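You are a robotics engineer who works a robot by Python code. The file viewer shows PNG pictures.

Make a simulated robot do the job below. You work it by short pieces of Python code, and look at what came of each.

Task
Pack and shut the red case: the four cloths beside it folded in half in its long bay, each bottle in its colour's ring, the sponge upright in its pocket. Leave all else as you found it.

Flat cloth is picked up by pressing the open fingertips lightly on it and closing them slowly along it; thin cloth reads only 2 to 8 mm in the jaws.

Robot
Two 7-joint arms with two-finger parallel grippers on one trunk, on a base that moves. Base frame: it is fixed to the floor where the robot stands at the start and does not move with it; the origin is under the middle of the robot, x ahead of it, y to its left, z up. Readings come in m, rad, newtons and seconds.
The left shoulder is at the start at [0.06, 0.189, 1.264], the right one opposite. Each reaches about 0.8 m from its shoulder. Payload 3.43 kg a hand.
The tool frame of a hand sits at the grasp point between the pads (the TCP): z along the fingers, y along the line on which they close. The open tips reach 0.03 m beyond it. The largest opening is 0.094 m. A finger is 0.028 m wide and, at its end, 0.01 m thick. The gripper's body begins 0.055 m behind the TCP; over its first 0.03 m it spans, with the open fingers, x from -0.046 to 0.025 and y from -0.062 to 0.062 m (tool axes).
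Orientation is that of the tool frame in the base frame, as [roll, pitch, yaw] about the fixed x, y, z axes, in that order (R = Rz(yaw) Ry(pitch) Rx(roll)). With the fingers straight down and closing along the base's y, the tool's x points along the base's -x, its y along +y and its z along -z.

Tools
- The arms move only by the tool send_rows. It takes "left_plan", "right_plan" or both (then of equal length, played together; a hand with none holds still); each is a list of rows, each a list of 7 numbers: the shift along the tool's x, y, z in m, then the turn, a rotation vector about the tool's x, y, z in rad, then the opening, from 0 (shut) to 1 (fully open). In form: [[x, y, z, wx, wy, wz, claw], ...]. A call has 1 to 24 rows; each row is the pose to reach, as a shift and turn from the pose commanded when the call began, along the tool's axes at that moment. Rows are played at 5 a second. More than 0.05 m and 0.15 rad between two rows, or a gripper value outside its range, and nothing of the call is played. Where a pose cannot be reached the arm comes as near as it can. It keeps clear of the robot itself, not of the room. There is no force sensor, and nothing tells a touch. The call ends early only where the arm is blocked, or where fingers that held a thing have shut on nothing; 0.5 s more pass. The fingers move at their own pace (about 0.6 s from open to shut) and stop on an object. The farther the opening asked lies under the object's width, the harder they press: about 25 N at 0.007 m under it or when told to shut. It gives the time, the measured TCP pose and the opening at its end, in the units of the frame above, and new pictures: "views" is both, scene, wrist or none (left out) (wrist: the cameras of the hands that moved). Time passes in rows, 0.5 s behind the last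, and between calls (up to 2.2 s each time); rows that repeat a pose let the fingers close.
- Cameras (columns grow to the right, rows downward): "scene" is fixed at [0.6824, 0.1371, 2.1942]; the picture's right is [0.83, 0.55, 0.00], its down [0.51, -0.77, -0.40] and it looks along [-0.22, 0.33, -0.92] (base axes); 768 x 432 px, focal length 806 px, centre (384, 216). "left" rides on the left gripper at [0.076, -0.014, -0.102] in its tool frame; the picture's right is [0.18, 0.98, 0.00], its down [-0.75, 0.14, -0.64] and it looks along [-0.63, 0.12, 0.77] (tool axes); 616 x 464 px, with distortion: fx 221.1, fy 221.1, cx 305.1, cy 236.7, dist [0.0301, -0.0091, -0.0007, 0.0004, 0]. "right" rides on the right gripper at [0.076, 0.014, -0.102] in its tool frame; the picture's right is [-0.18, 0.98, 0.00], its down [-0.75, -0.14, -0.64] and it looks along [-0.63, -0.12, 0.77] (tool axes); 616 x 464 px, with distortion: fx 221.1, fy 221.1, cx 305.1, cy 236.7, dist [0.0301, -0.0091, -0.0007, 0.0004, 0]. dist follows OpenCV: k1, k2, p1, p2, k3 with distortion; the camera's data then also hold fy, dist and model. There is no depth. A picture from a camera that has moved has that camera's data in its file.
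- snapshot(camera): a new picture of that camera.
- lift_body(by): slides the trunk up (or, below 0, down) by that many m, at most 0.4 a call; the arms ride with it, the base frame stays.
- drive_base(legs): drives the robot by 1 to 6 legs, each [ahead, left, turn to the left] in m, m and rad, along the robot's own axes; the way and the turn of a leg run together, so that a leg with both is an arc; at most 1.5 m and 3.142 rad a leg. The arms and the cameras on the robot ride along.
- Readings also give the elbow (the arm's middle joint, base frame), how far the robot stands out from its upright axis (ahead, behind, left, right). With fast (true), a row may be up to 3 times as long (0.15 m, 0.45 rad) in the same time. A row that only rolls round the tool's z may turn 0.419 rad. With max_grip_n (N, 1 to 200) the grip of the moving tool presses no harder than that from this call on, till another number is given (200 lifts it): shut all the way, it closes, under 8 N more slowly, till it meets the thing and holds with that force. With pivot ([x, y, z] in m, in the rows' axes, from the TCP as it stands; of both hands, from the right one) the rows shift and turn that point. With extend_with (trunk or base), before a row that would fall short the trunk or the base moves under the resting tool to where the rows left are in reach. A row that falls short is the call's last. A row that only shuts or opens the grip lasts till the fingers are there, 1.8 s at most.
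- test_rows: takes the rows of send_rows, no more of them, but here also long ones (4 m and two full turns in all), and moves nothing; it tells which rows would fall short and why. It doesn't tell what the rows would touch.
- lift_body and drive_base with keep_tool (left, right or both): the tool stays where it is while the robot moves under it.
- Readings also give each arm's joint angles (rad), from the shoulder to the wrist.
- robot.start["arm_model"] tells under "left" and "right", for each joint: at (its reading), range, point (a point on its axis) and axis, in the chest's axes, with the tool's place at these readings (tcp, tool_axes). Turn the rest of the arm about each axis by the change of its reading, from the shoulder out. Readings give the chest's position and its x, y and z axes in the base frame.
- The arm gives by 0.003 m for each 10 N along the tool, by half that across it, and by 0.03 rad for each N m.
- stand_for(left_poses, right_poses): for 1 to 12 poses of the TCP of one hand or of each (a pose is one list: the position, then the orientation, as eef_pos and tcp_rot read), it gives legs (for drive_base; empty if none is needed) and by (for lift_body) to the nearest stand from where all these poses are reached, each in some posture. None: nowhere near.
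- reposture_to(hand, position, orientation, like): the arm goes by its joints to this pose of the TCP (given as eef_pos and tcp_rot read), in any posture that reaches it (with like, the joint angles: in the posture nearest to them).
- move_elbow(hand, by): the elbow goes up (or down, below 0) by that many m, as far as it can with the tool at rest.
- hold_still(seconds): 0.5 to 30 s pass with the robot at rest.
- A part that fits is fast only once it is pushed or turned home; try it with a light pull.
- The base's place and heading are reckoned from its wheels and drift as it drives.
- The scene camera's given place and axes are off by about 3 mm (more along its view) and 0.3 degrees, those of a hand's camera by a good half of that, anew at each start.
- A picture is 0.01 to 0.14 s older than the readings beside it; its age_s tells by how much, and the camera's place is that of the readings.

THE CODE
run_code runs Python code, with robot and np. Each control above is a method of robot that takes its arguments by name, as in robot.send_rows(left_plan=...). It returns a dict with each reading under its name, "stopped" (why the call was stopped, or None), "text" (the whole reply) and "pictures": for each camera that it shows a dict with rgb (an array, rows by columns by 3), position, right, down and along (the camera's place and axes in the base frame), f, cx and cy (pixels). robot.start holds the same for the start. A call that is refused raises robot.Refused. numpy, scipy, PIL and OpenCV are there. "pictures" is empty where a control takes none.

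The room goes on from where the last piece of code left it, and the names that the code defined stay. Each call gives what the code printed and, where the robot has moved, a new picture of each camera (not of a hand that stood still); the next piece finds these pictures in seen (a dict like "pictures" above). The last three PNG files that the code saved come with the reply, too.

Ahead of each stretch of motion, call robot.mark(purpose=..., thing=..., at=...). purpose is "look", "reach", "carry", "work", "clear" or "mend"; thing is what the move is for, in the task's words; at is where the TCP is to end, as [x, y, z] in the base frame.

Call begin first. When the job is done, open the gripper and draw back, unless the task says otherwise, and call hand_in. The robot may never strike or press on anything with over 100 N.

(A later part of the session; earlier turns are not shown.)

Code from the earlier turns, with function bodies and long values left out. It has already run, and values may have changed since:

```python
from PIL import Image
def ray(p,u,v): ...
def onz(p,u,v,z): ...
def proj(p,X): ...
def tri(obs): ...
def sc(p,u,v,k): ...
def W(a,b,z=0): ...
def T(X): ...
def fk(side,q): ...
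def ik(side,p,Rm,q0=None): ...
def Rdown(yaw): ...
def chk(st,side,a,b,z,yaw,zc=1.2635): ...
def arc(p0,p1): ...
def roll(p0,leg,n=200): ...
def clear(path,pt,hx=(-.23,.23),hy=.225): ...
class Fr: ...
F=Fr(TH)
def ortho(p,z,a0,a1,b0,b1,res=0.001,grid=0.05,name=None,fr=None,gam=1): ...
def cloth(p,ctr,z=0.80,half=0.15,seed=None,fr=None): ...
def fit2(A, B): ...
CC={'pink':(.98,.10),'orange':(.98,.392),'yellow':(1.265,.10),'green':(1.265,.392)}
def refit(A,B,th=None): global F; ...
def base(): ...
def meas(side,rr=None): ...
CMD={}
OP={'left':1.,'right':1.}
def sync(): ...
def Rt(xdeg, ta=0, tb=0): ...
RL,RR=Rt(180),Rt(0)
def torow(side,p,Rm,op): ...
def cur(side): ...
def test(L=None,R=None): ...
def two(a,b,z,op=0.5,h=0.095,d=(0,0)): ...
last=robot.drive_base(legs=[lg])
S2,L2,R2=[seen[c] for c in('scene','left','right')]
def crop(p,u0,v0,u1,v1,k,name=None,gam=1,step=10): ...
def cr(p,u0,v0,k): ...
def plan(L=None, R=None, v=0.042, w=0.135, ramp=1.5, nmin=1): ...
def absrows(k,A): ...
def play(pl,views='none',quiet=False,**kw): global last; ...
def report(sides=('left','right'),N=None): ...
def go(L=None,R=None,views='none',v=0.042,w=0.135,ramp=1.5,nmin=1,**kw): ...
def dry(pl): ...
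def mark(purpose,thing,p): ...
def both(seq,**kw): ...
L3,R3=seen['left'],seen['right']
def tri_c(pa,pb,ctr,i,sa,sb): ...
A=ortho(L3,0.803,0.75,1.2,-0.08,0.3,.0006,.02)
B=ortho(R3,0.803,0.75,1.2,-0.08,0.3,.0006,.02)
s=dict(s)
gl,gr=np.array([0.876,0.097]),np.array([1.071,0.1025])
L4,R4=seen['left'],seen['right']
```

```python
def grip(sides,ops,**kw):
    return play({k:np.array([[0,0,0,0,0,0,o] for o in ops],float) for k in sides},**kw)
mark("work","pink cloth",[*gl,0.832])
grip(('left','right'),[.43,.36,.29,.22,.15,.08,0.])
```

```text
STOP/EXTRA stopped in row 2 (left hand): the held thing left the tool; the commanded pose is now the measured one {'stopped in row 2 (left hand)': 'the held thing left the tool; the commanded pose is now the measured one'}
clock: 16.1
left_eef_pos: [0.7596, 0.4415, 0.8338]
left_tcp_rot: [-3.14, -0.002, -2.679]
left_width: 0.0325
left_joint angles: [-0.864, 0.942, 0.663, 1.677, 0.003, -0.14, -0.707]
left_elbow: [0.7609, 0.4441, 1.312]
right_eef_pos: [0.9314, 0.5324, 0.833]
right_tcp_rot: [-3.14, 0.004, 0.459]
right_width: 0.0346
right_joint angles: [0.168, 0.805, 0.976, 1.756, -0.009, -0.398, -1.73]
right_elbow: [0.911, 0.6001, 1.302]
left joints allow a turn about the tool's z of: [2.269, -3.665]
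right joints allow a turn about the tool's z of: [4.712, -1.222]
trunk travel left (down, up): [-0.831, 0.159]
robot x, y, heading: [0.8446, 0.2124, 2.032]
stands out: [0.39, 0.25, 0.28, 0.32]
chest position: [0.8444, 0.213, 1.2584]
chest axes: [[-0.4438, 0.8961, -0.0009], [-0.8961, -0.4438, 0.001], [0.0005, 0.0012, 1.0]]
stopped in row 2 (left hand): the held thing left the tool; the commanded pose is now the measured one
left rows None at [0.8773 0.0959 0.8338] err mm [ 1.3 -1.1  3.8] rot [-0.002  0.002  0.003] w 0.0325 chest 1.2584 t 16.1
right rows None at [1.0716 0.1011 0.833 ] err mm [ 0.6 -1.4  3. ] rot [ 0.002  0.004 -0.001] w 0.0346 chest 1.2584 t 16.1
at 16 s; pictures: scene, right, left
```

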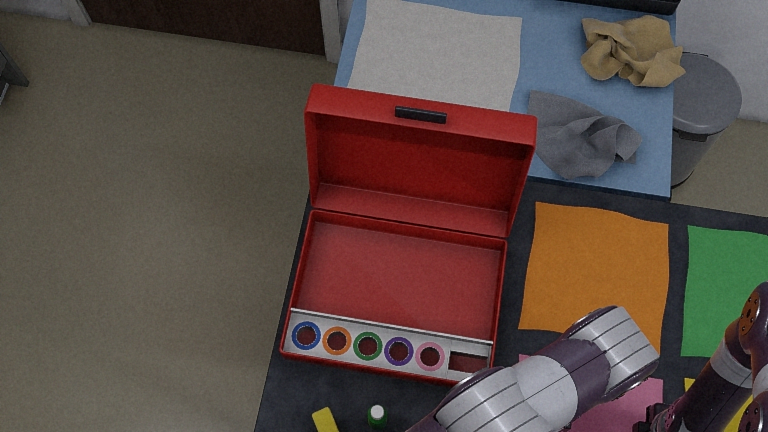

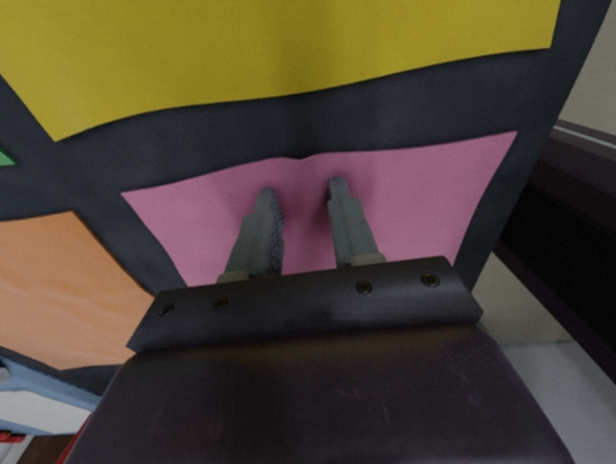

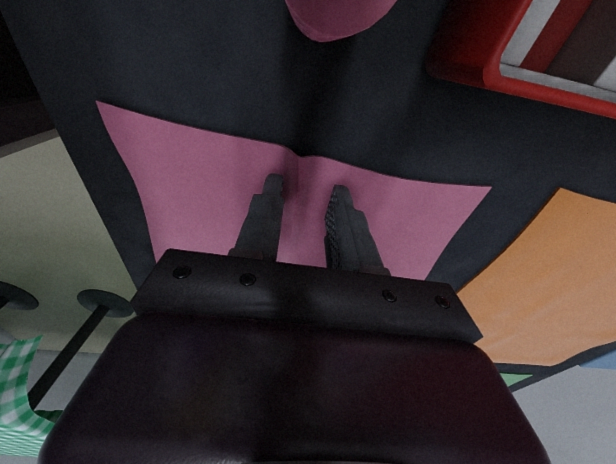

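```python
sn=robot.snapshot(camera='left');print(sn['text'])
sync();OP.update(left=.35,right=.36)
play({k:np.array([[0,0,z,0,0,0,o] for z,o in zip((.0012,.0016,.0018,.002,.002,.002),(.28,.21,.14,.07,0,0))],float) for k in('left','right')})
```

```text
taken
STOP/EXTRA stopped in row 4 (left hand): the held thing left the tool; the commanded pose is now the measured one {'stopped in row 4 (left hand)': 'the held thing left the tool; the commanded pose is now the measured one'}
clock: 18.2
left_eef_pos: [0.7598, 0.4415, 0.8344]
left_tcp_rot: [-3.138, -0.003, -2.679]
left_width: 0.0069
left_joint angles: [-0.866, 0.941, 0.661, 1.679, -0.007, -0.136, -0.695]
left_elbow: [0.7611, 0.4442, 1.3131]
right_eef_pos: [0.9314, 0.5325, 0.8331]
right_tcp_rot: [-3.142, 0.006, 0.459]
right_width: 0.0111
right_joint angles: [0.169, 0.805, 0.976, 1.756, -0.014, -0.394, -1.726]
right_elbow: [0.911, 0.6001, 1.302]
left joints allow a turn about the tool's z of: [2.269, -3.665]
right joints allow a turn about the tool's z of: [4.712, -1.222]
trunk travel left (down, up): [-0.831, 0.159]
robot x, y, heading: [0.8446, 0.2124, 2.032]
stands out: [0.39, 0.25, 0.28, 0.32]
chest position: [0.8444, 0.2132, 1.2584]
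chest axes: [[-0.4438, 0.8961, -0.0011], [-0.8961, -0.4438, 0.0011], [0.0006, 0.0014, 1.0]]
stopped in row 4 (left hand): the held thing left the tool; the commanded pose is now the measured one
left rows None at [0.8775 0.0958 0.8344] err mm [ 0.2 -0.1  2.6] rot [-0.002  0.001  0.   ] w 0.0069 chest 1.2584 t 18.2
right rows None at [1.0716 0.1012 0.8331] err mm [0.1 0.1 2.1] rot [-0.002  0.002  0.   ] w 0.0111 chest 1.2584 t 18.2
at 18 s; pictures: scene, right, left
```

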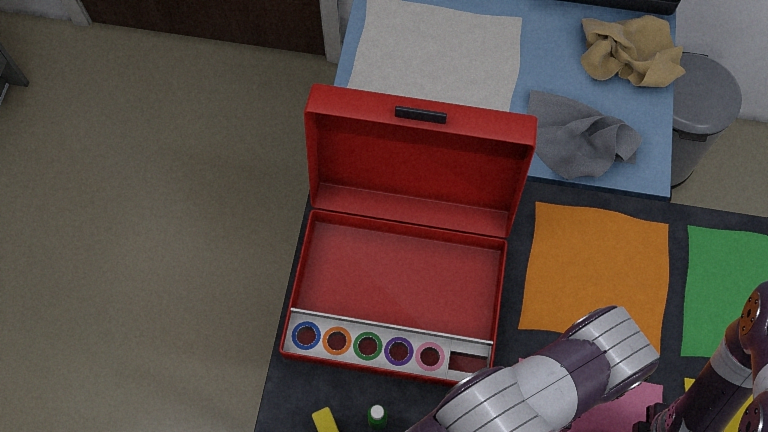

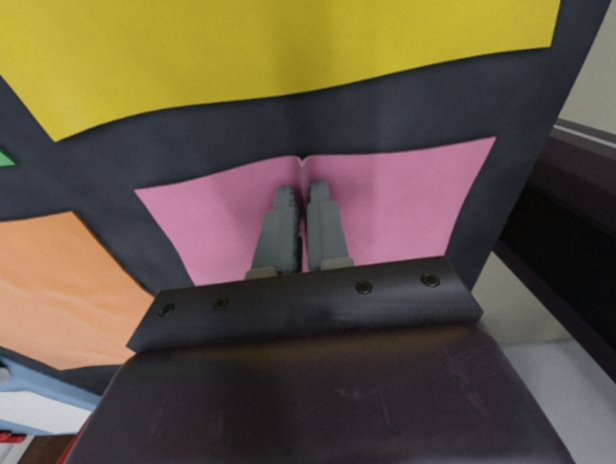

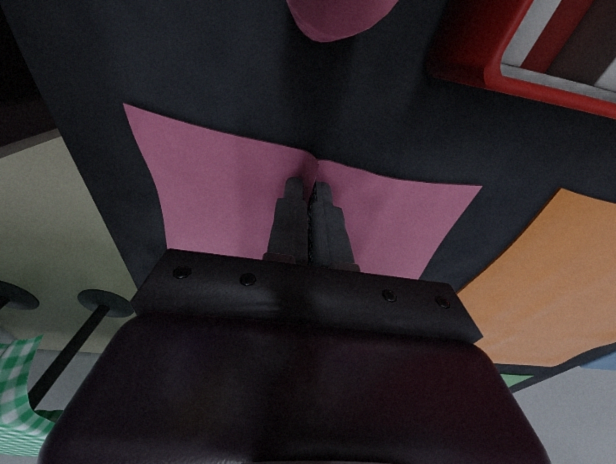

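```python
sync()
grip(('left','right'),[0.])
```

```text
left rows 1 at [0.8774 0.0955 0.8342] err mm [-0.  -0.3 -0.2] rot [-0.002  0.001  0.002] w 0.0031 chest 1.2586 t 18.8
right rows 1 at [1.0716 0.1011 0.8328] err mm [-0.  -0.1 -0.3] rot [ 0.001  0.001 -0.002] w 0.0031 chest 1.2586 t 18.8
at 19 s; pictures: scene, right, left
```

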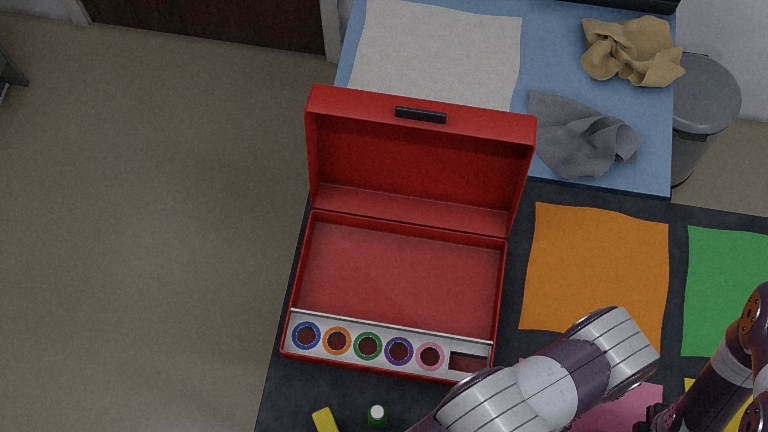

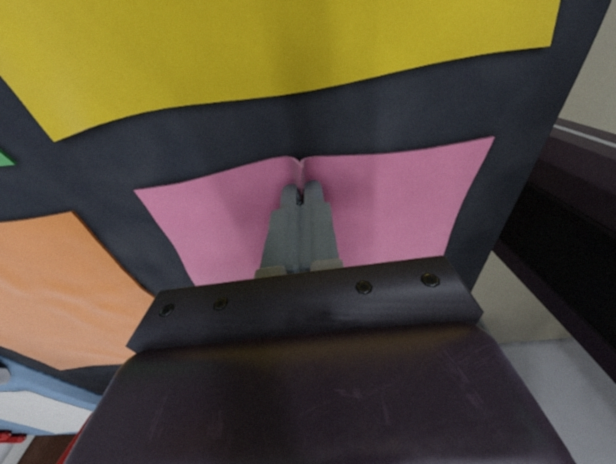

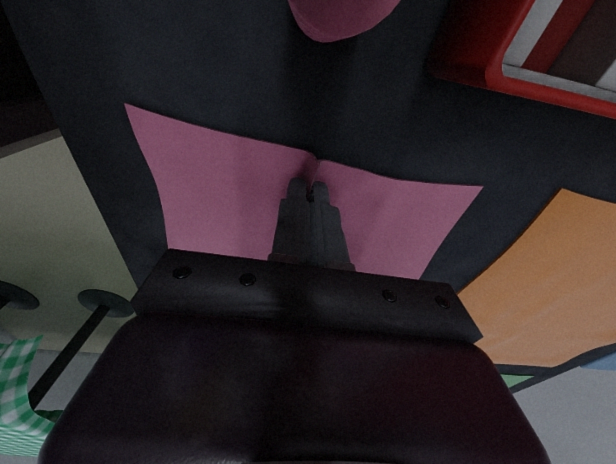

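```python
for nm,p,sd,ii in(('left',seen['left'],(.87,.03),(0,3)),('right',seen['right'],(1.075,.03),(1,2))):
    c1=cloth(p,CC['pink'],z=.8025,seed=sd)[0];c2=cloth(p,CC['pink'],z=.8025,seed=(sd[0],.17))[0]
    print(nm,c1[ii[0]],c2[ii[1]],cur(nm)[0],(c1[ii[0],1]+c2[ii[1],1])/2)
def pair(seq,h,db=0,**kw):
    # seq of (a,b,z[,tilt,open]) for the middle between the hands
    L=[];R=[]
    for x in seq:
        t=x[3] if len(x)>3 else 0;o=x[4] if len(x)>4 else 0
        L.append(([x[0]-h,x[1]-db,x[2]],Rt(180,t),o));R.append(([x[0]+h,x[1]+db,x[2]],Rt(0,t),o))
    return plan(L,R,**kw)
mark("carry","pink cloth",[0.55,0.27,0.85])
pl=pair([(0.9745,0.100,0.90),(0.9745,0.115,0.98),(0.96,0.20,1.02)],0.096,0.0028,v=[0.025,0.03,0.035]);play(pl)
```

```text
left [ 0.8416 -0.0075] [0.8478 0.2055] [0.8775 0.0958 0.8344] 0.099
right [ 1.0907 -0.0093] [1.0988 0.2089] [1.0716 0.1012 0.8331] 0.09979166666666667
left rows 10 at [0.8632 0.1972 1.0192] err mm [-0.8 -0.  -0.8] rot [ 0.002 -0.002  0.003] w 0.0031 chest 1.2586 t 21.4
right rows 10 at [1.0555 0.2024 1.0193] err mm [-0.5 -0.4 -0.7] rot [-0.001 -0.002 -0.003] w 0.0031 chest 1.2586 t 21.4
at 22 s; pictures: scene, right, left
```

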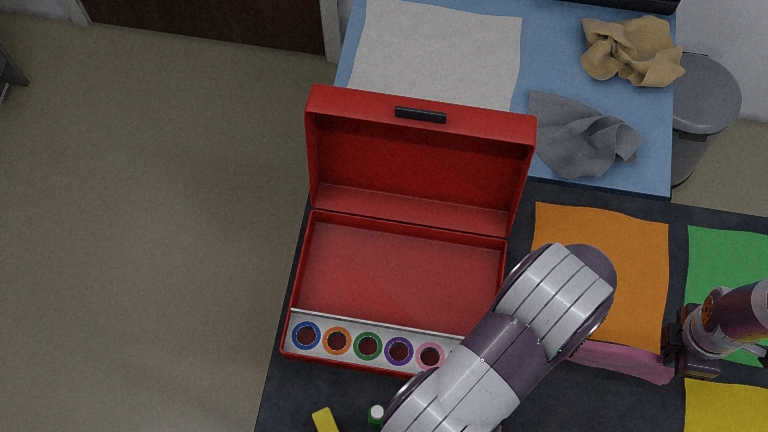

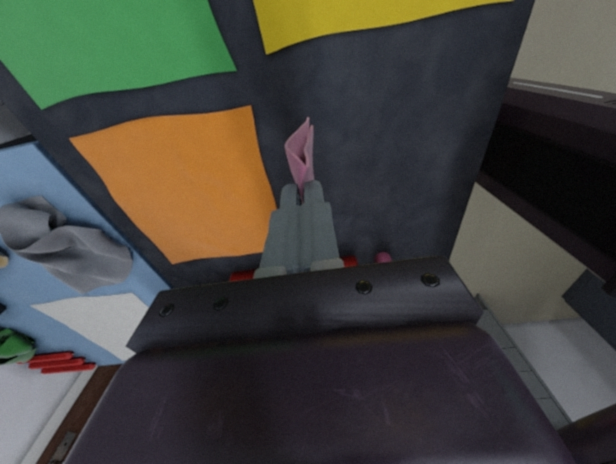

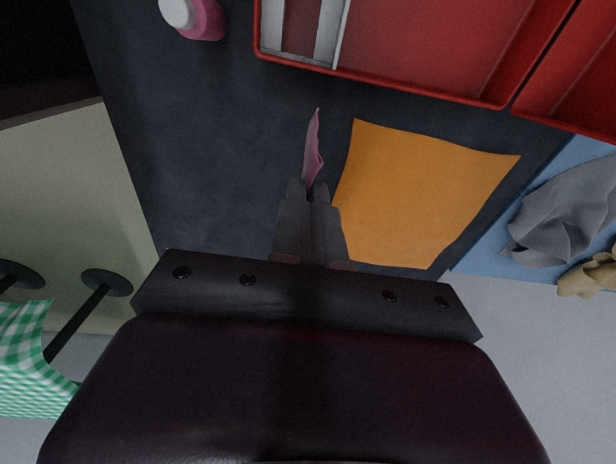

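```python
def tips(a,b,z,t,o=0): 
    tr=np.radians(t);return (a,b-0.03*np.sin(tr),z+0.03*np.cos(tr),t,o)
pl=pair([tips(0.86,0.30,0.995,4),tips(0.68,0.365,0.985,10),tips(0.635,0.378,0.945,12)],0.096,0.0028,v=0.036)
pl2=pl;print(robot.test_rows(left_plan=pl['left'].tolist(),right_plan=pl['right'].tolist())['text'])
play(pl)
```

```text
every row is in reach
left rows 13 at [0.5372 0.3685 0.9728] err mm [-1.8 -0.5 -1.5] rot [ 0.    -0.    -0.002] w 0.0031 chest 1.2586 t 26.3
right rows 13 at [0.7282 0.3741 0.9745] err mm [-2.8 -0.5  0.2] rot [0.    0.    0.001] w 0.0029 chest 1.2586 t 26.3
at 27 s; pictures: scene, right, left
```

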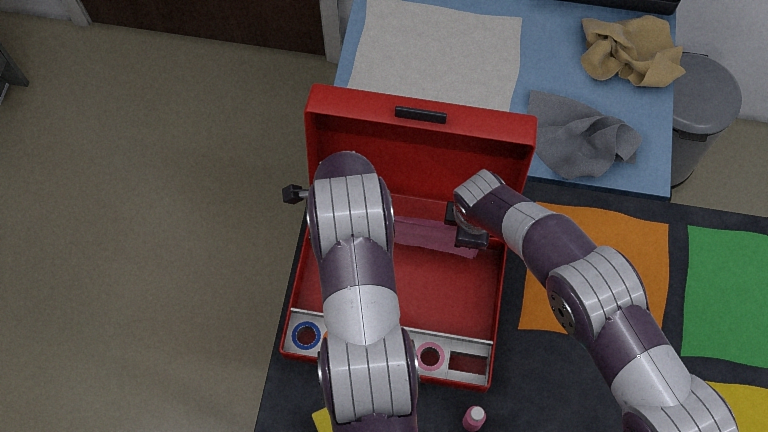

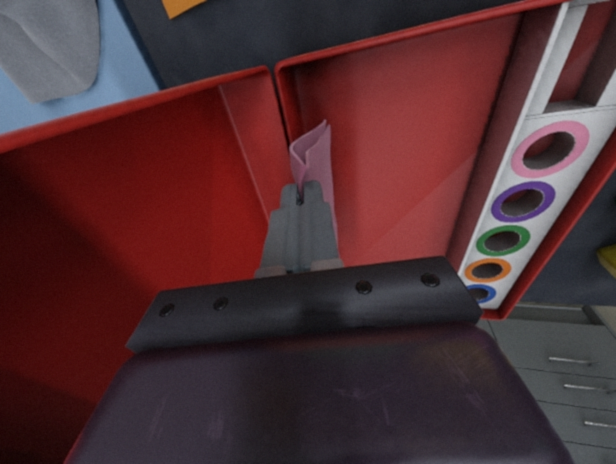

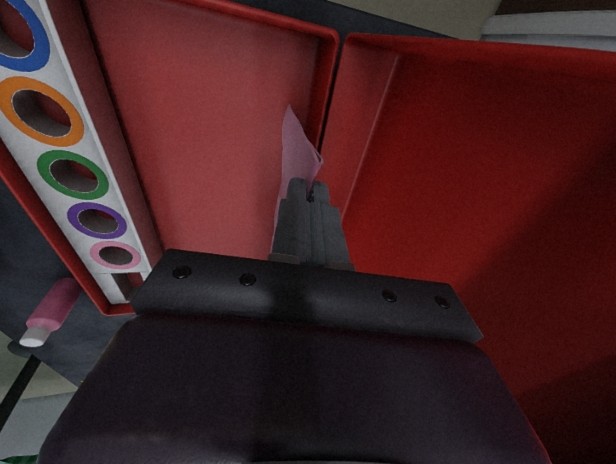

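```python
S5,L5,R5=seen['scene'],seen['left'],seen['right']
def side2(ims,name): Image.fromarray(np.concatenate([np.array(i) for i in ims],1)).save(name)
side2([ortho(p,0.808,0.42,0.84,0.12,0.45,.0006,.02,gam=.8) for p in(L5,R5)],'a.png')
side2([ortho(p,0.85,0.42,0.84,0.12,0.45,.0006,.02,gam=.8) for p in(L5,R5)],'b.png')
crop(S5,360,170,520,290,6,'c.png',.7)
```

```text
at 27 s; pictures: a.png, b.png, c.png
```

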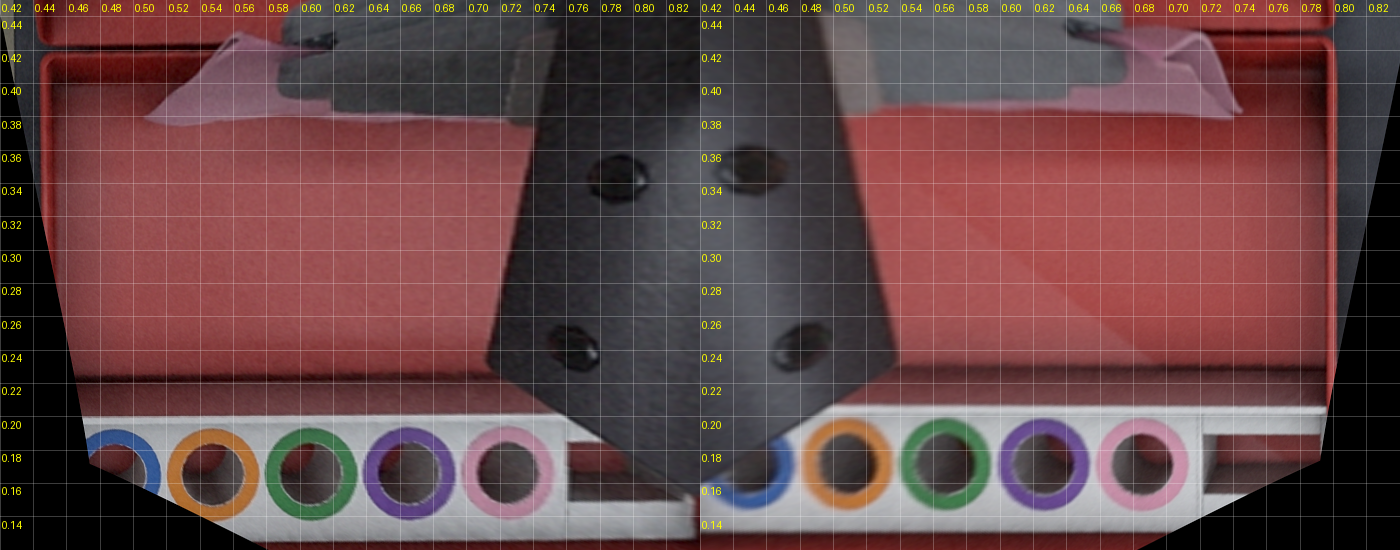

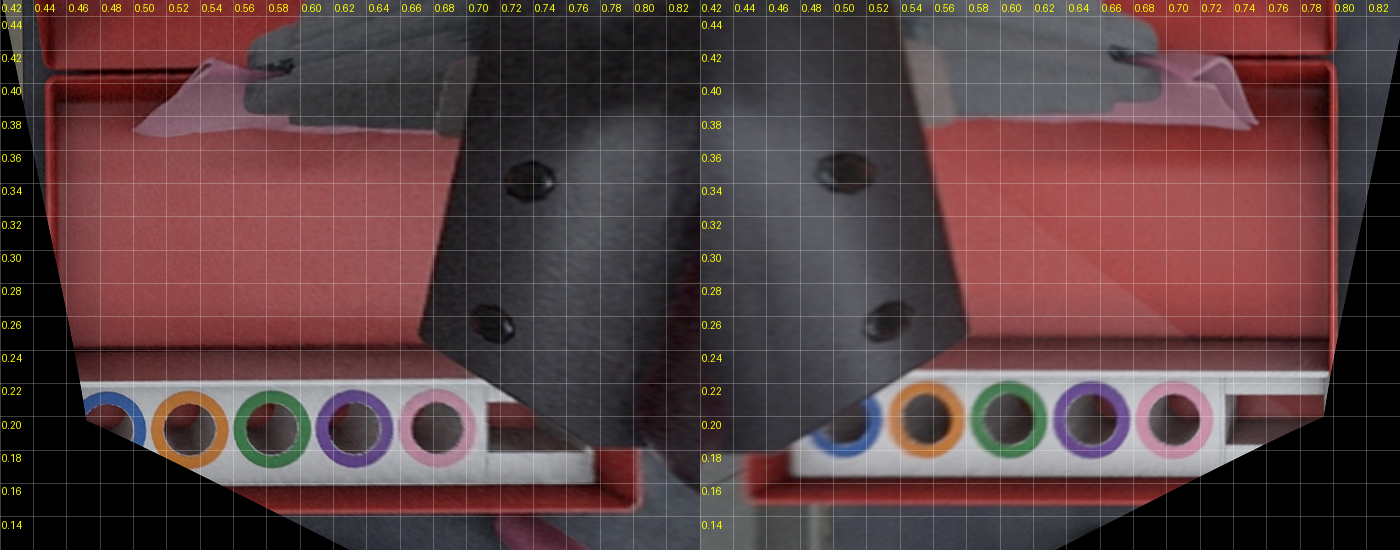

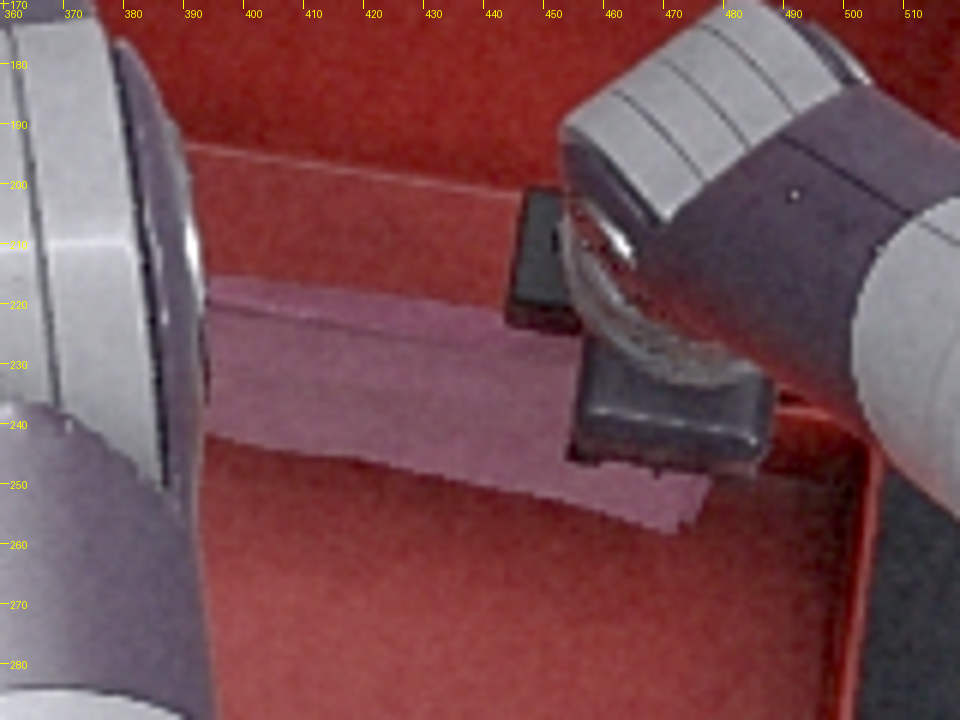

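```python
pl=pair([tips(0.635,0.368,0.912,14),tips(0.635,0.325,0.865,20),tips(0.635,0.278,0.828,25)],0.096,0.0028,v=0.02)
print(robot.test_rows(left_plan=pl['left'].tolist(),right_plan=pl['right'].tolist())['text'])
play(pl)
```

```text
left hand would fall short: row 8, 9, 10 (row 8: joint 3, 7 at its end (1 is at the shoulder); short by 0.015 m and 0.035 rad; another posture of the arm reaches the last pose; with extend_with the robot looks for a place from which the rows are in reach)
STOP/EXTRA None {'left hand out of reach, approached as far as the arm can': 'row 8 (row 8: joint 3, 7 at its end (1 is at the shoulder); short by 0.015 m and 0.035 rad)'}
left rows 10 at [0.5369 0.2942 0.8761] err mm [-2.1 31.7 20.9] rot [-0.062  0.002 -0.001] w 0.0031 chest 1.2588 t 28.9
right rows 10 at [0.7285 0.2885 0.8685] err mm [-2.5 20.3 13.3] rot [-0.034 -0.     0.004] w 0.0029 chest 1.2588 t 28.9
at 29 s; pictures: scene, right, left
```

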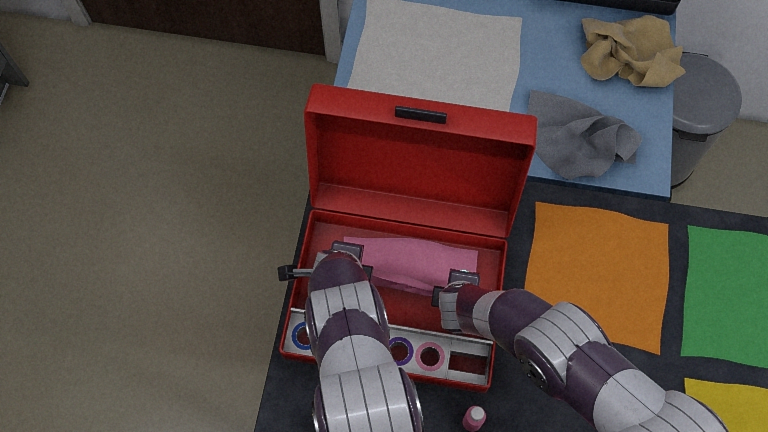

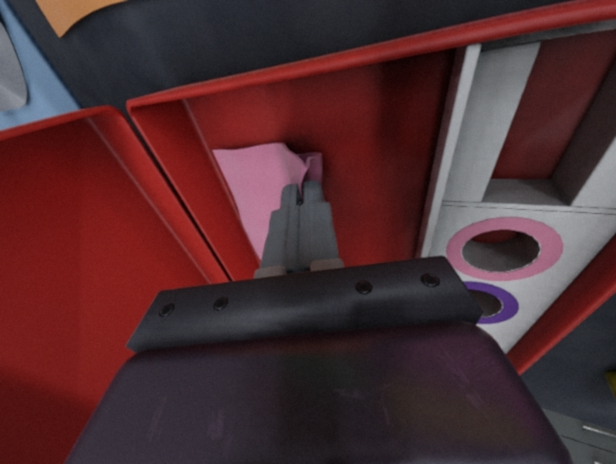

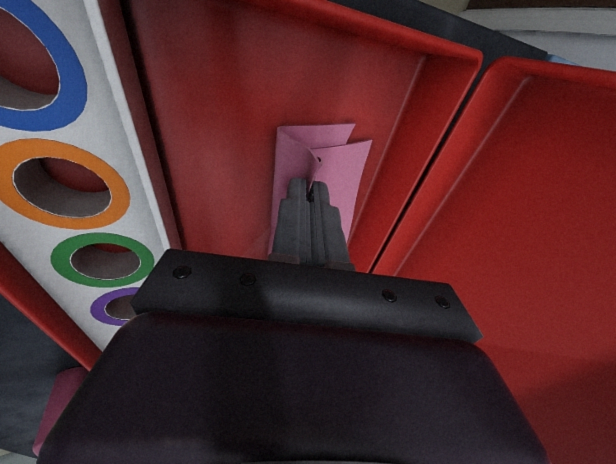

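```python
print(last['text'])
S6,L6,R6=seen['scene'],seen['left'],seen['right']
side2([ortho(p,0.808,0.42,0.84,0.12,0.45,.0006,.02,gam=.8) for p in(L6,R6)],'a.png')
side2([crop(L6,230,100,400,270,4,gam=.7),crop(R6,200,100,370,270,4,gam=.7)],'b.png')
crop(S6,320,200,500,320,6,'c.png',.7)
```

```text
clock: 28.9
left_eef_pos: [0.3665, 0.4681, 0.8761]
left_tcp_rot: [2.767, -0.002, -2.683]
left_width: 0.0031
left_joint angles: [0.384, 0.401, 1.653, 0.661, 1.089, 0.154, -3.016]
left_elbow: [0.5092, 0.3049, 1.3011]
left hand out of reach, approached as far as the arm can: row 8 (row 8: joint 3, 7 at its end (1 is at the shoulder); short by 0.015 m and 0.035 rad)
right_eef_pos: [0.5408, 0.548, 0.8685]
right_tcp_rot: [-2.739, 0.0, 0.464]
right_width: 0.0029
right_joint angles: [-0.812, 0.946, 0.824, 0.918, -1.07, 0.33, 0.241]
right_elbow: [0.721, 0.4311, 1.286]
left joints allow a turn about the tool's z of: [0.0, -6.283]
right joints allow a turn about the tool's z of: [3.316, -3.665]
trunk travel left (down, up): [-0.831, 0.159]
robot x, y, heading: [0.8446, 0.2124, 2.033]
stands out: [0.47, 0.25, 0.42, 0.28]
chest position: [0.8413, 0.2122, 1.2588]
chest axes: [[-0.4439, 0.8961, -0.0015], [-0.8961, -0.4439, -0.0014], [-0.002, 0.0007, 1.0]]
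at 29 s; pictures: a.png, b.png, c.png
```

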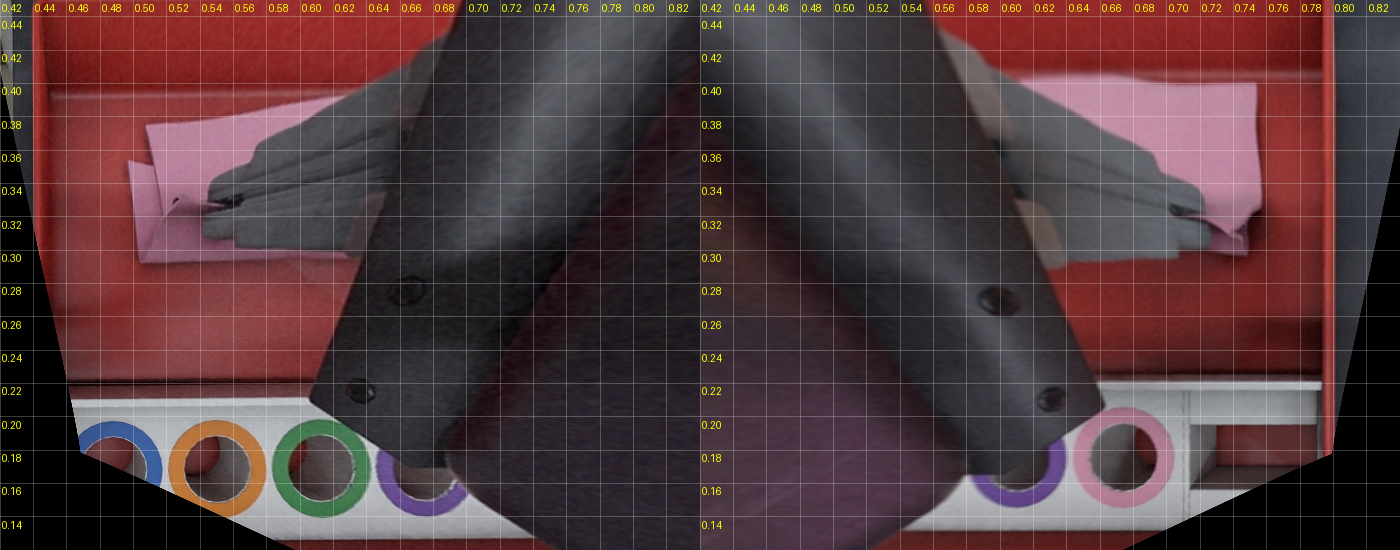

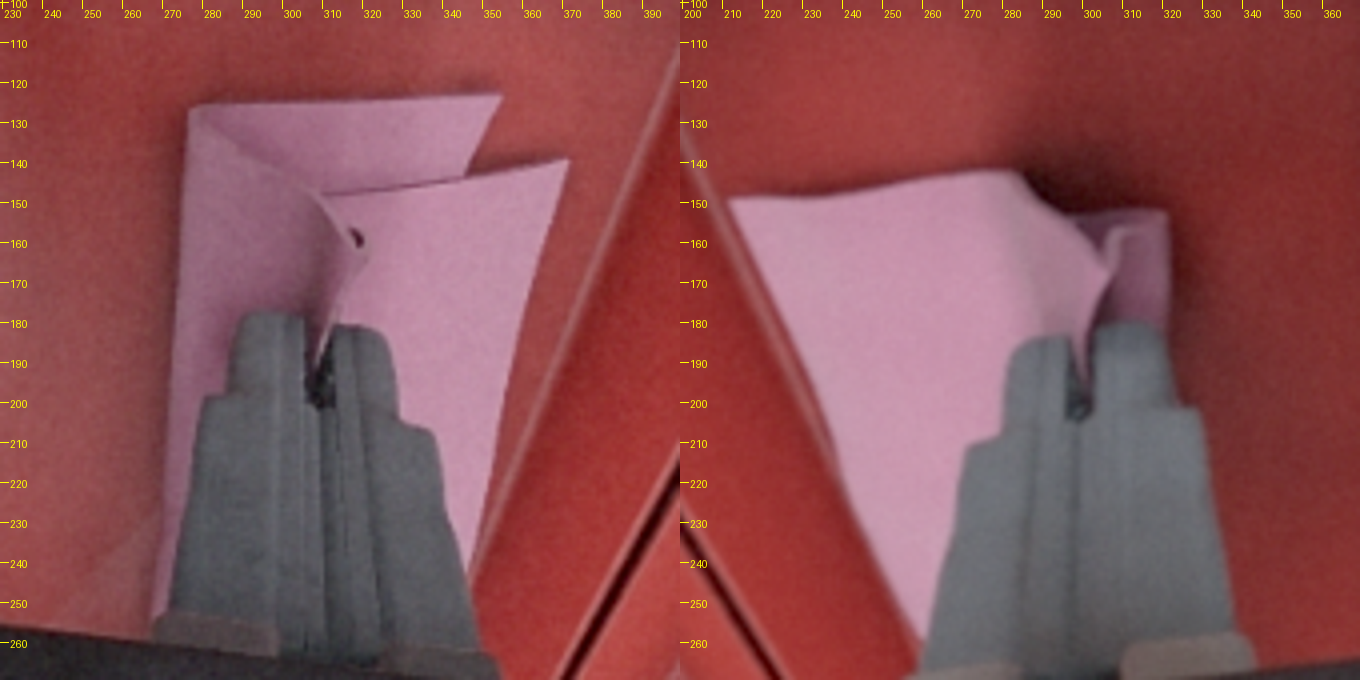

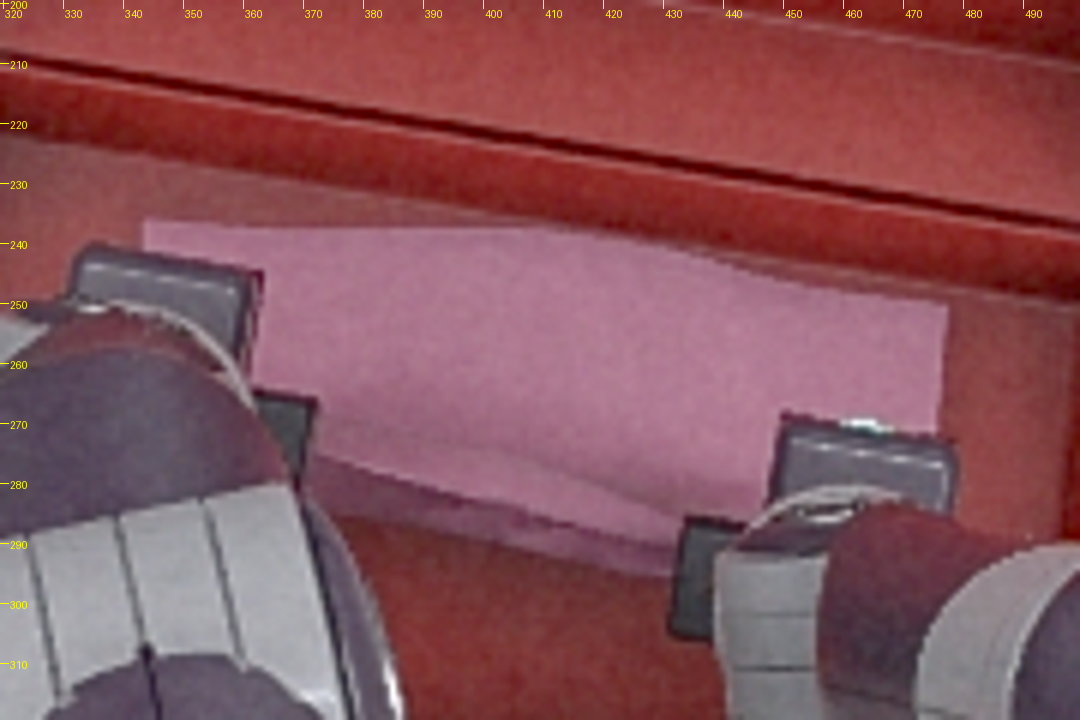

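```python
print(robot.test_rows(left_plan=[[0,0,0,0,0,0,0]])['text'])
sync()
for k in CMD:
    p,Q=cur(k);print(k,p+0.03*Q[:,2],np.degrees(np.arcsin(Q[1,2])))
for t in (0,5,10,15):
    pl=pair([tips(0.633,0.258,0.827,t)],0.0955,0.001,v=0.015,w=0.08)
    dry(pl)
    pl=pair([tips(0.633,0.258,0.827,t),tips(0.633,0.25,0.9,t,.2),tips(0.8,0.3,0.95,0,.5)],0.0955,0.001,v=0.015,w=0.08)
    dry(pl)
```

```text
every row is in reach
left [0.5368 0.3052 0.8482] 21.46270815844705
right [0.7285 0.3002 0.8409] 23.06665426096952
7 rows: every row is in reach
24 rows: every row is in reach
6 rows: every row is in reach
23 rows: every row is in reach
5 rows: every row is in reach
23 rows: every row is in reach
5 rows: every row is in reach
23 rows: every row is in reach
at 29 s; pictures: scene
```

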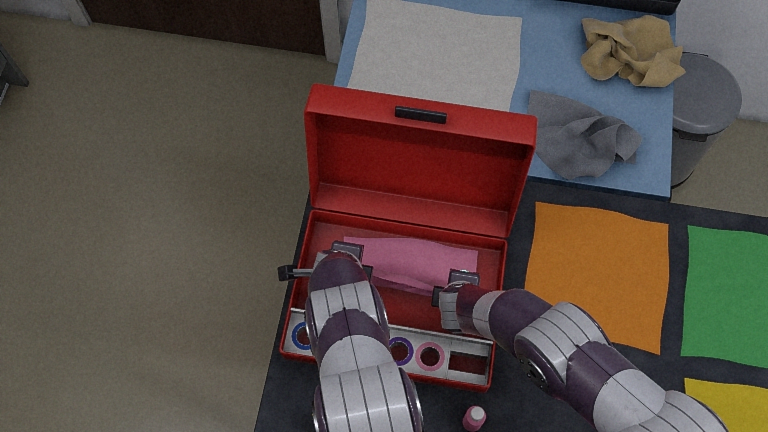

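```python
def safe(pl,**kw):
    t=robot.test_rows(**{k+'_plan':A[np.unique(np.linspace(0,len(A)-1,min(24,len(A))).round().astype(int))].tolist() for k,A in pl.items()})['text']
    if 'every row is in reach' not in t: print('NOT PLAYED:',t);return False
    return play(pl,**kw)
def joints(): 
    for k in('left','right'):print(k,last[k+'_joint angles'])
safe(pair([tips(0.633,0.259,0.827,8)],0.0955,0.001,v=0.015,w=0.08));joints()
```

```text
left rows 5 at [0.5376 0.2538 0.8573] err mm [ 0.1 -0.   0.6] rot [ 0.009 -0.007  0.003] w 0.0031 chest 1.2612 t 30.3
right rows 5 at [0.7288 0.2555 0.8569] err mm [ 0.3 -0.3  0.2] rot [ 0.007 -0.002 -0.001] w 0.0029 chest 1.2612 t 30.3
left [0.38, 0.656, 1.133, 1.147, 0.717, 0.091, -2.66]
right [-0.782, 1.121, 0.45, 1.169, -0.344, 0.314, -0.464]
at 30 s; pictures: scene, right, left
```

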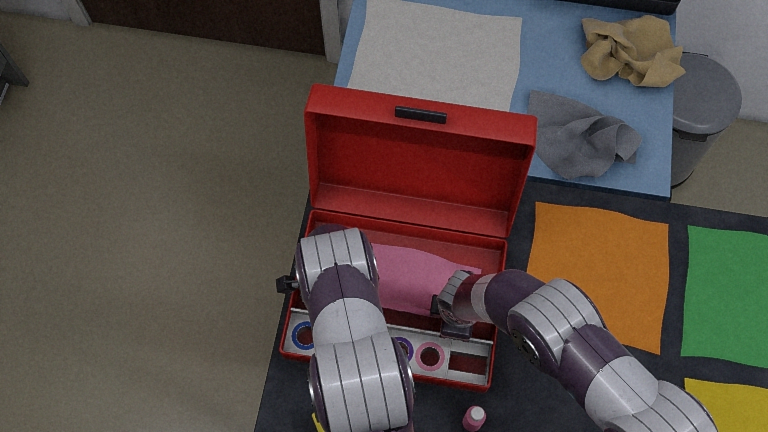

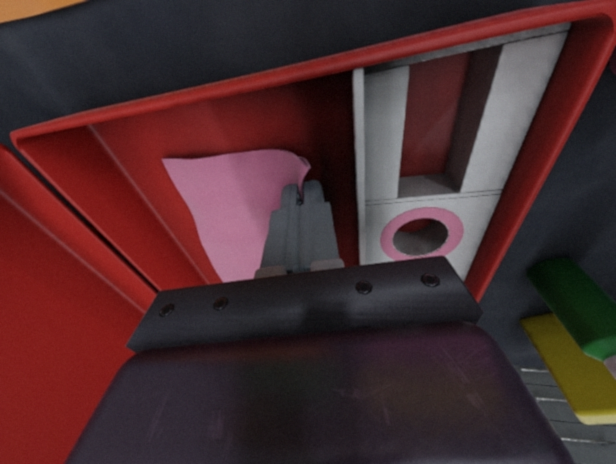

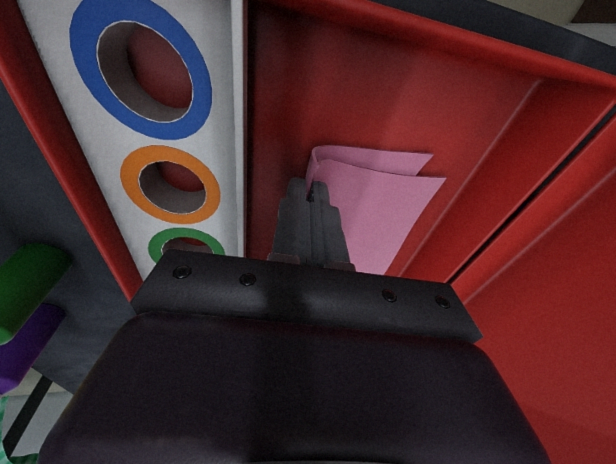

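```python
S7,L7,R7=seen['scene'],seen['left'],seen['right']
side2([ortho(p,0.808,0.42,0.84,0.12,0.45,.0006,.02,gam=.8) for p in(L7,R7)],'a.png')
side2([crop(L7,230,100,460,270,3,gam=.7),crop(R7,150,100,380,270,3,gam=.7)],'b.png')
```

```text
at 30 s; pictures: a.png, b.png
```

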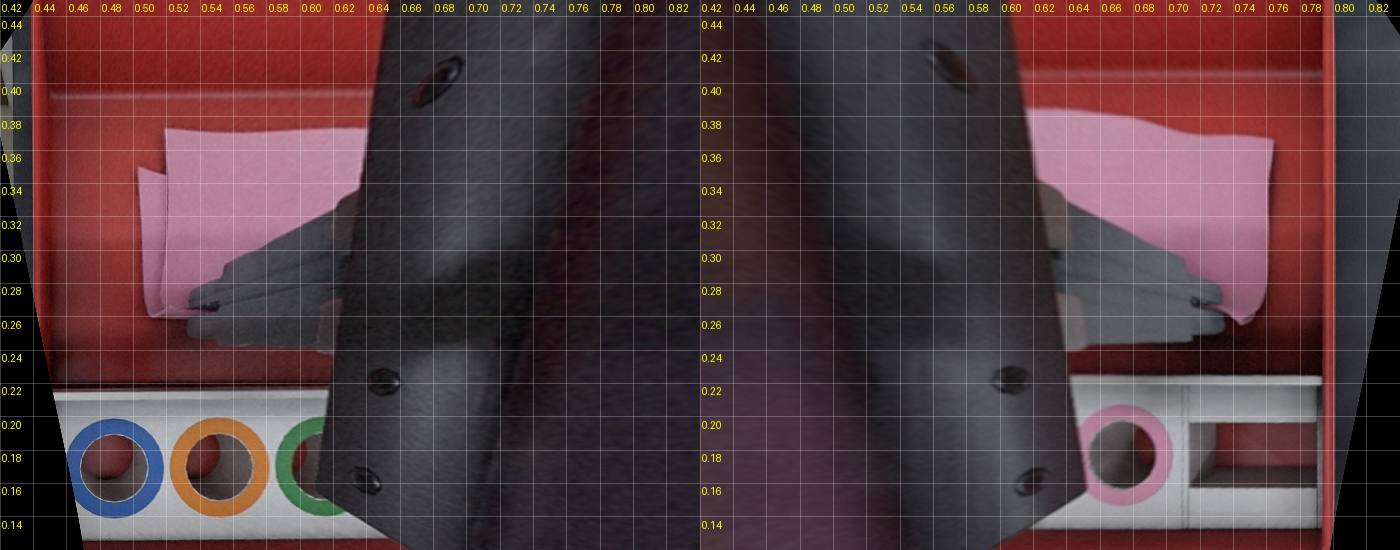

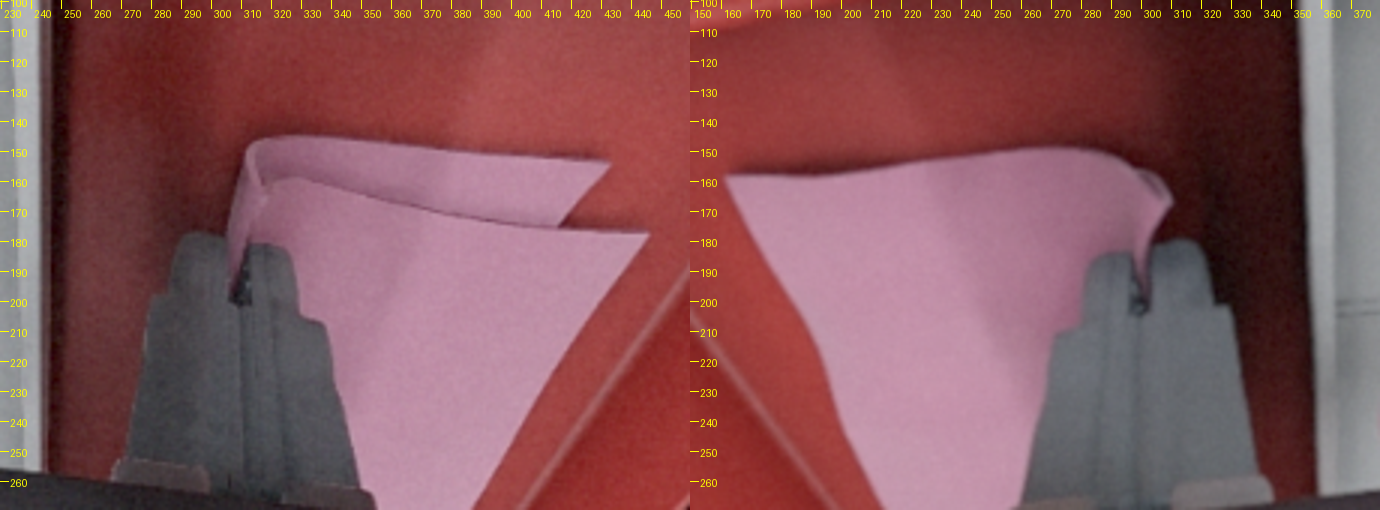

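```python
def tp(side,a,b,z,t,o):
    x=tips(a,b,z,t);return (list(x[:3]),Rt(180 if side=='left' else 0,t),o)
ok=safe(plan([tp('left',0.5345,0.248,0.818,3,0)],[tp('right',0.7255,0.258,0.820,5,0)],v=0.01,w=0.06))
if ok:
    mark("clear","pink cloth",[0.535,0.25,0.93])
    pl=plan([tp('left',0.5345,0.253,0.820,3,.16),tp('left',0.5345,0.252,0.86,3,.2),tp('left',0.545,0.262,0.92,0,.3)],[tp('right',0.7255,0.260,0.822,5,.16),tp('right',0.7255,0.256,0.86,4,.2),tp('right',0.74,0.266,0.92,0,.3)],v=[0.004,0.02,0.035],w=0.08)
    safe(pl);joints()
```

```text
left rows 3 at [0.5348 0.2467 0.8489] err mm [0.3 0.2 0.9] rot [ 0.005 -0.005  0.003] w 0.0029 chest 1.2612 t 31.4
right rows 3 at [0.726  0.2545 0.8497] err mm [ 0.5 -0.8 -0.2] rot [ 0.003 -0.003 -0.001] w 0.0029 chest 1.2612 t 31.4
left rows 7 at [0.5469 0.262  0.9511] err mm [1.9 0.  1.1] rot [ 0.004 -0.003  0.005] w 0.0265 chest 1.2612 t 33.9
right rows 7 at [0.7425 0.2652 0.9496] err mm [ 2.5 -0.8 -0.4] rot [-0.001 -0.003 -0.001] w 0.0265 chest 1.2612 t 33.9
left [0.318, 0.857, 0.192, 1.885, 0.019, 0.204, -1.902]
right [-0.7, 0.925, 0.36, 1.314, -0.005, 0.545, -0.866]
at 34 s; pictures: scene, right, left
```

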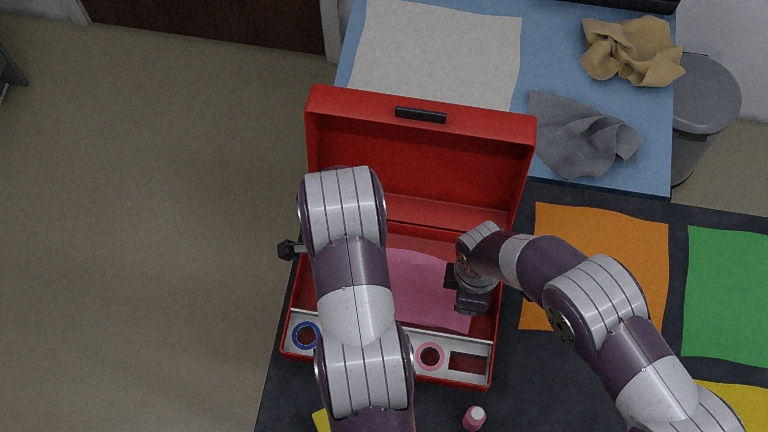

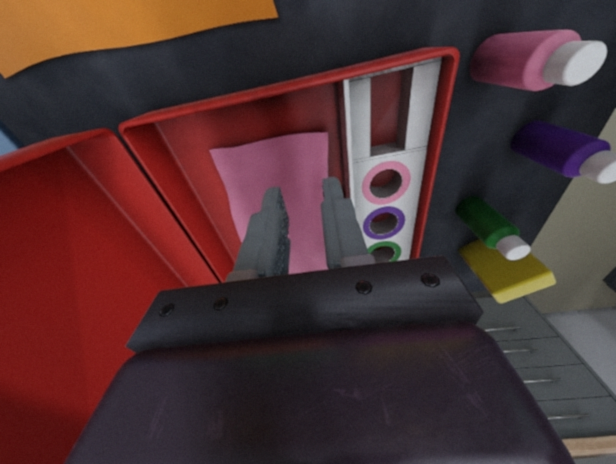

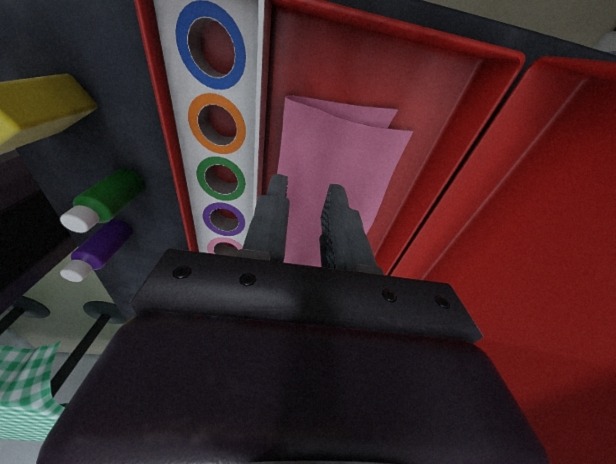

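```python
S8,L8,R8=seen['scene'],seen['left'],seen['right']
side2([ortho(p,0.808,0.42,0.84,0.12,0.45,.0006,.02,gam=.8) for p in(L8,R8)],'a.png')
crop(S8,320,200,500,350,6,'c.png',.7)
```

```text
at 34 s; pictures: a.png, c.png
```

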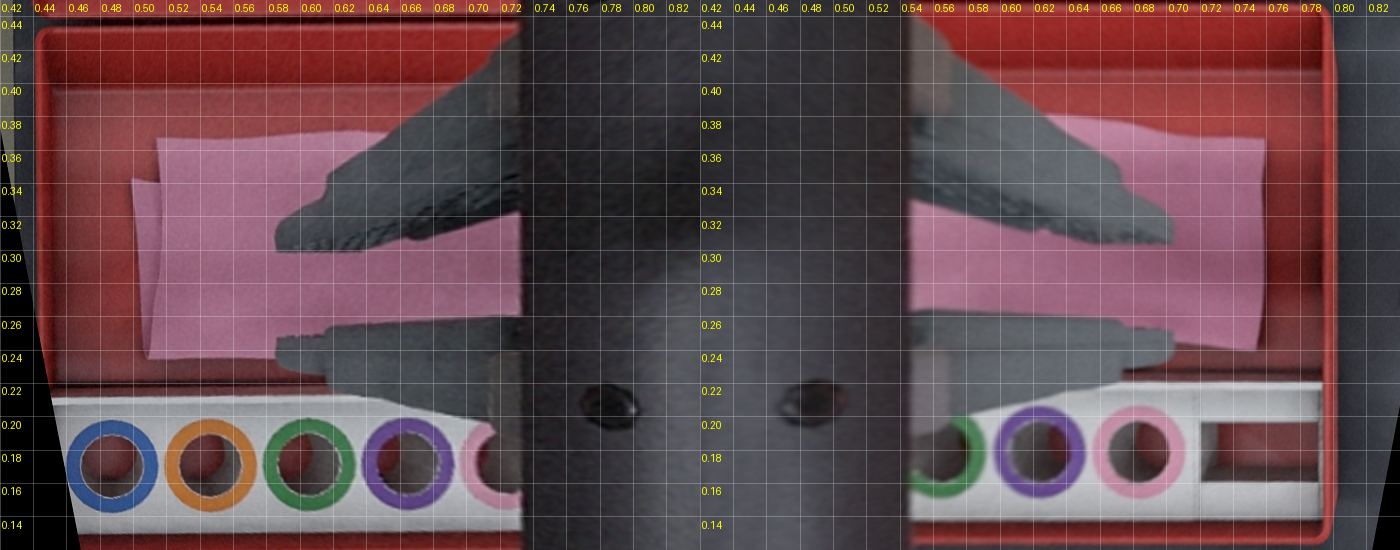

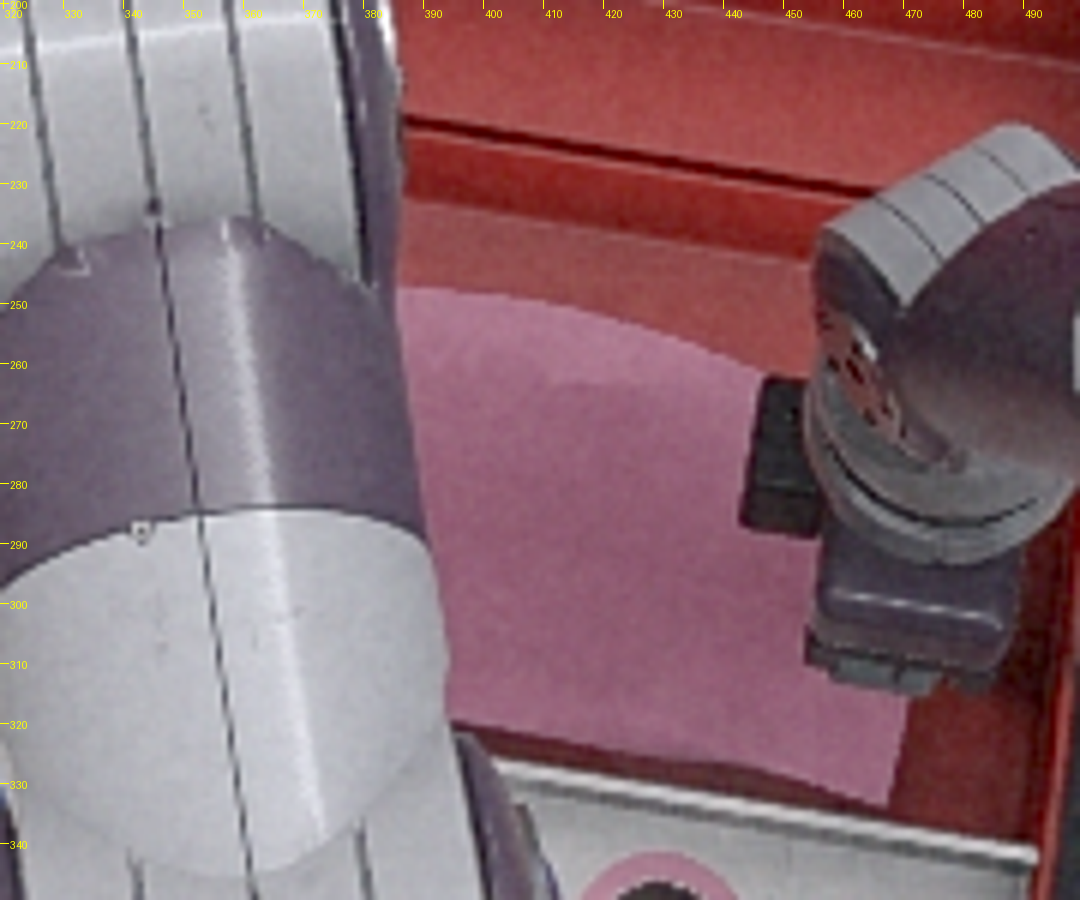

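```python
mark("reach","orange cloth",[0.875,0.398,0.832])
pl=plan([([0.80,0.32,0.945],RL,.47),([0.872,0.39,0.885],RL,.5)],[([0.997,0.325,0.945],RR,.47),([1.07,0.396,0.885],RR,.5)])
safe(pl);joints()
```

```text
left rows 11 at [0.8757 0.3911 0.8874] err mm [3.7 1.1 2.4] rot [-0.    -0.     0.001] w 0.0454 chest 1.2615 t 36.7
right rows 11 at [1.0753 0.3929 0.885 ] err mm [ 5.3 -3.1  0. ] rot [ 0.    -0.    -0.001] w 0.0455 chest 1.2615 t 36.7
left [-0.421, 1.426, -0.024, 1.033, 0.0, 0.705, -1.148]
right [0.073, 1.164, 0.325, 1.096, 0.002, 0.555, -1.644]
at 37 s; pictures: scene, right, left
```

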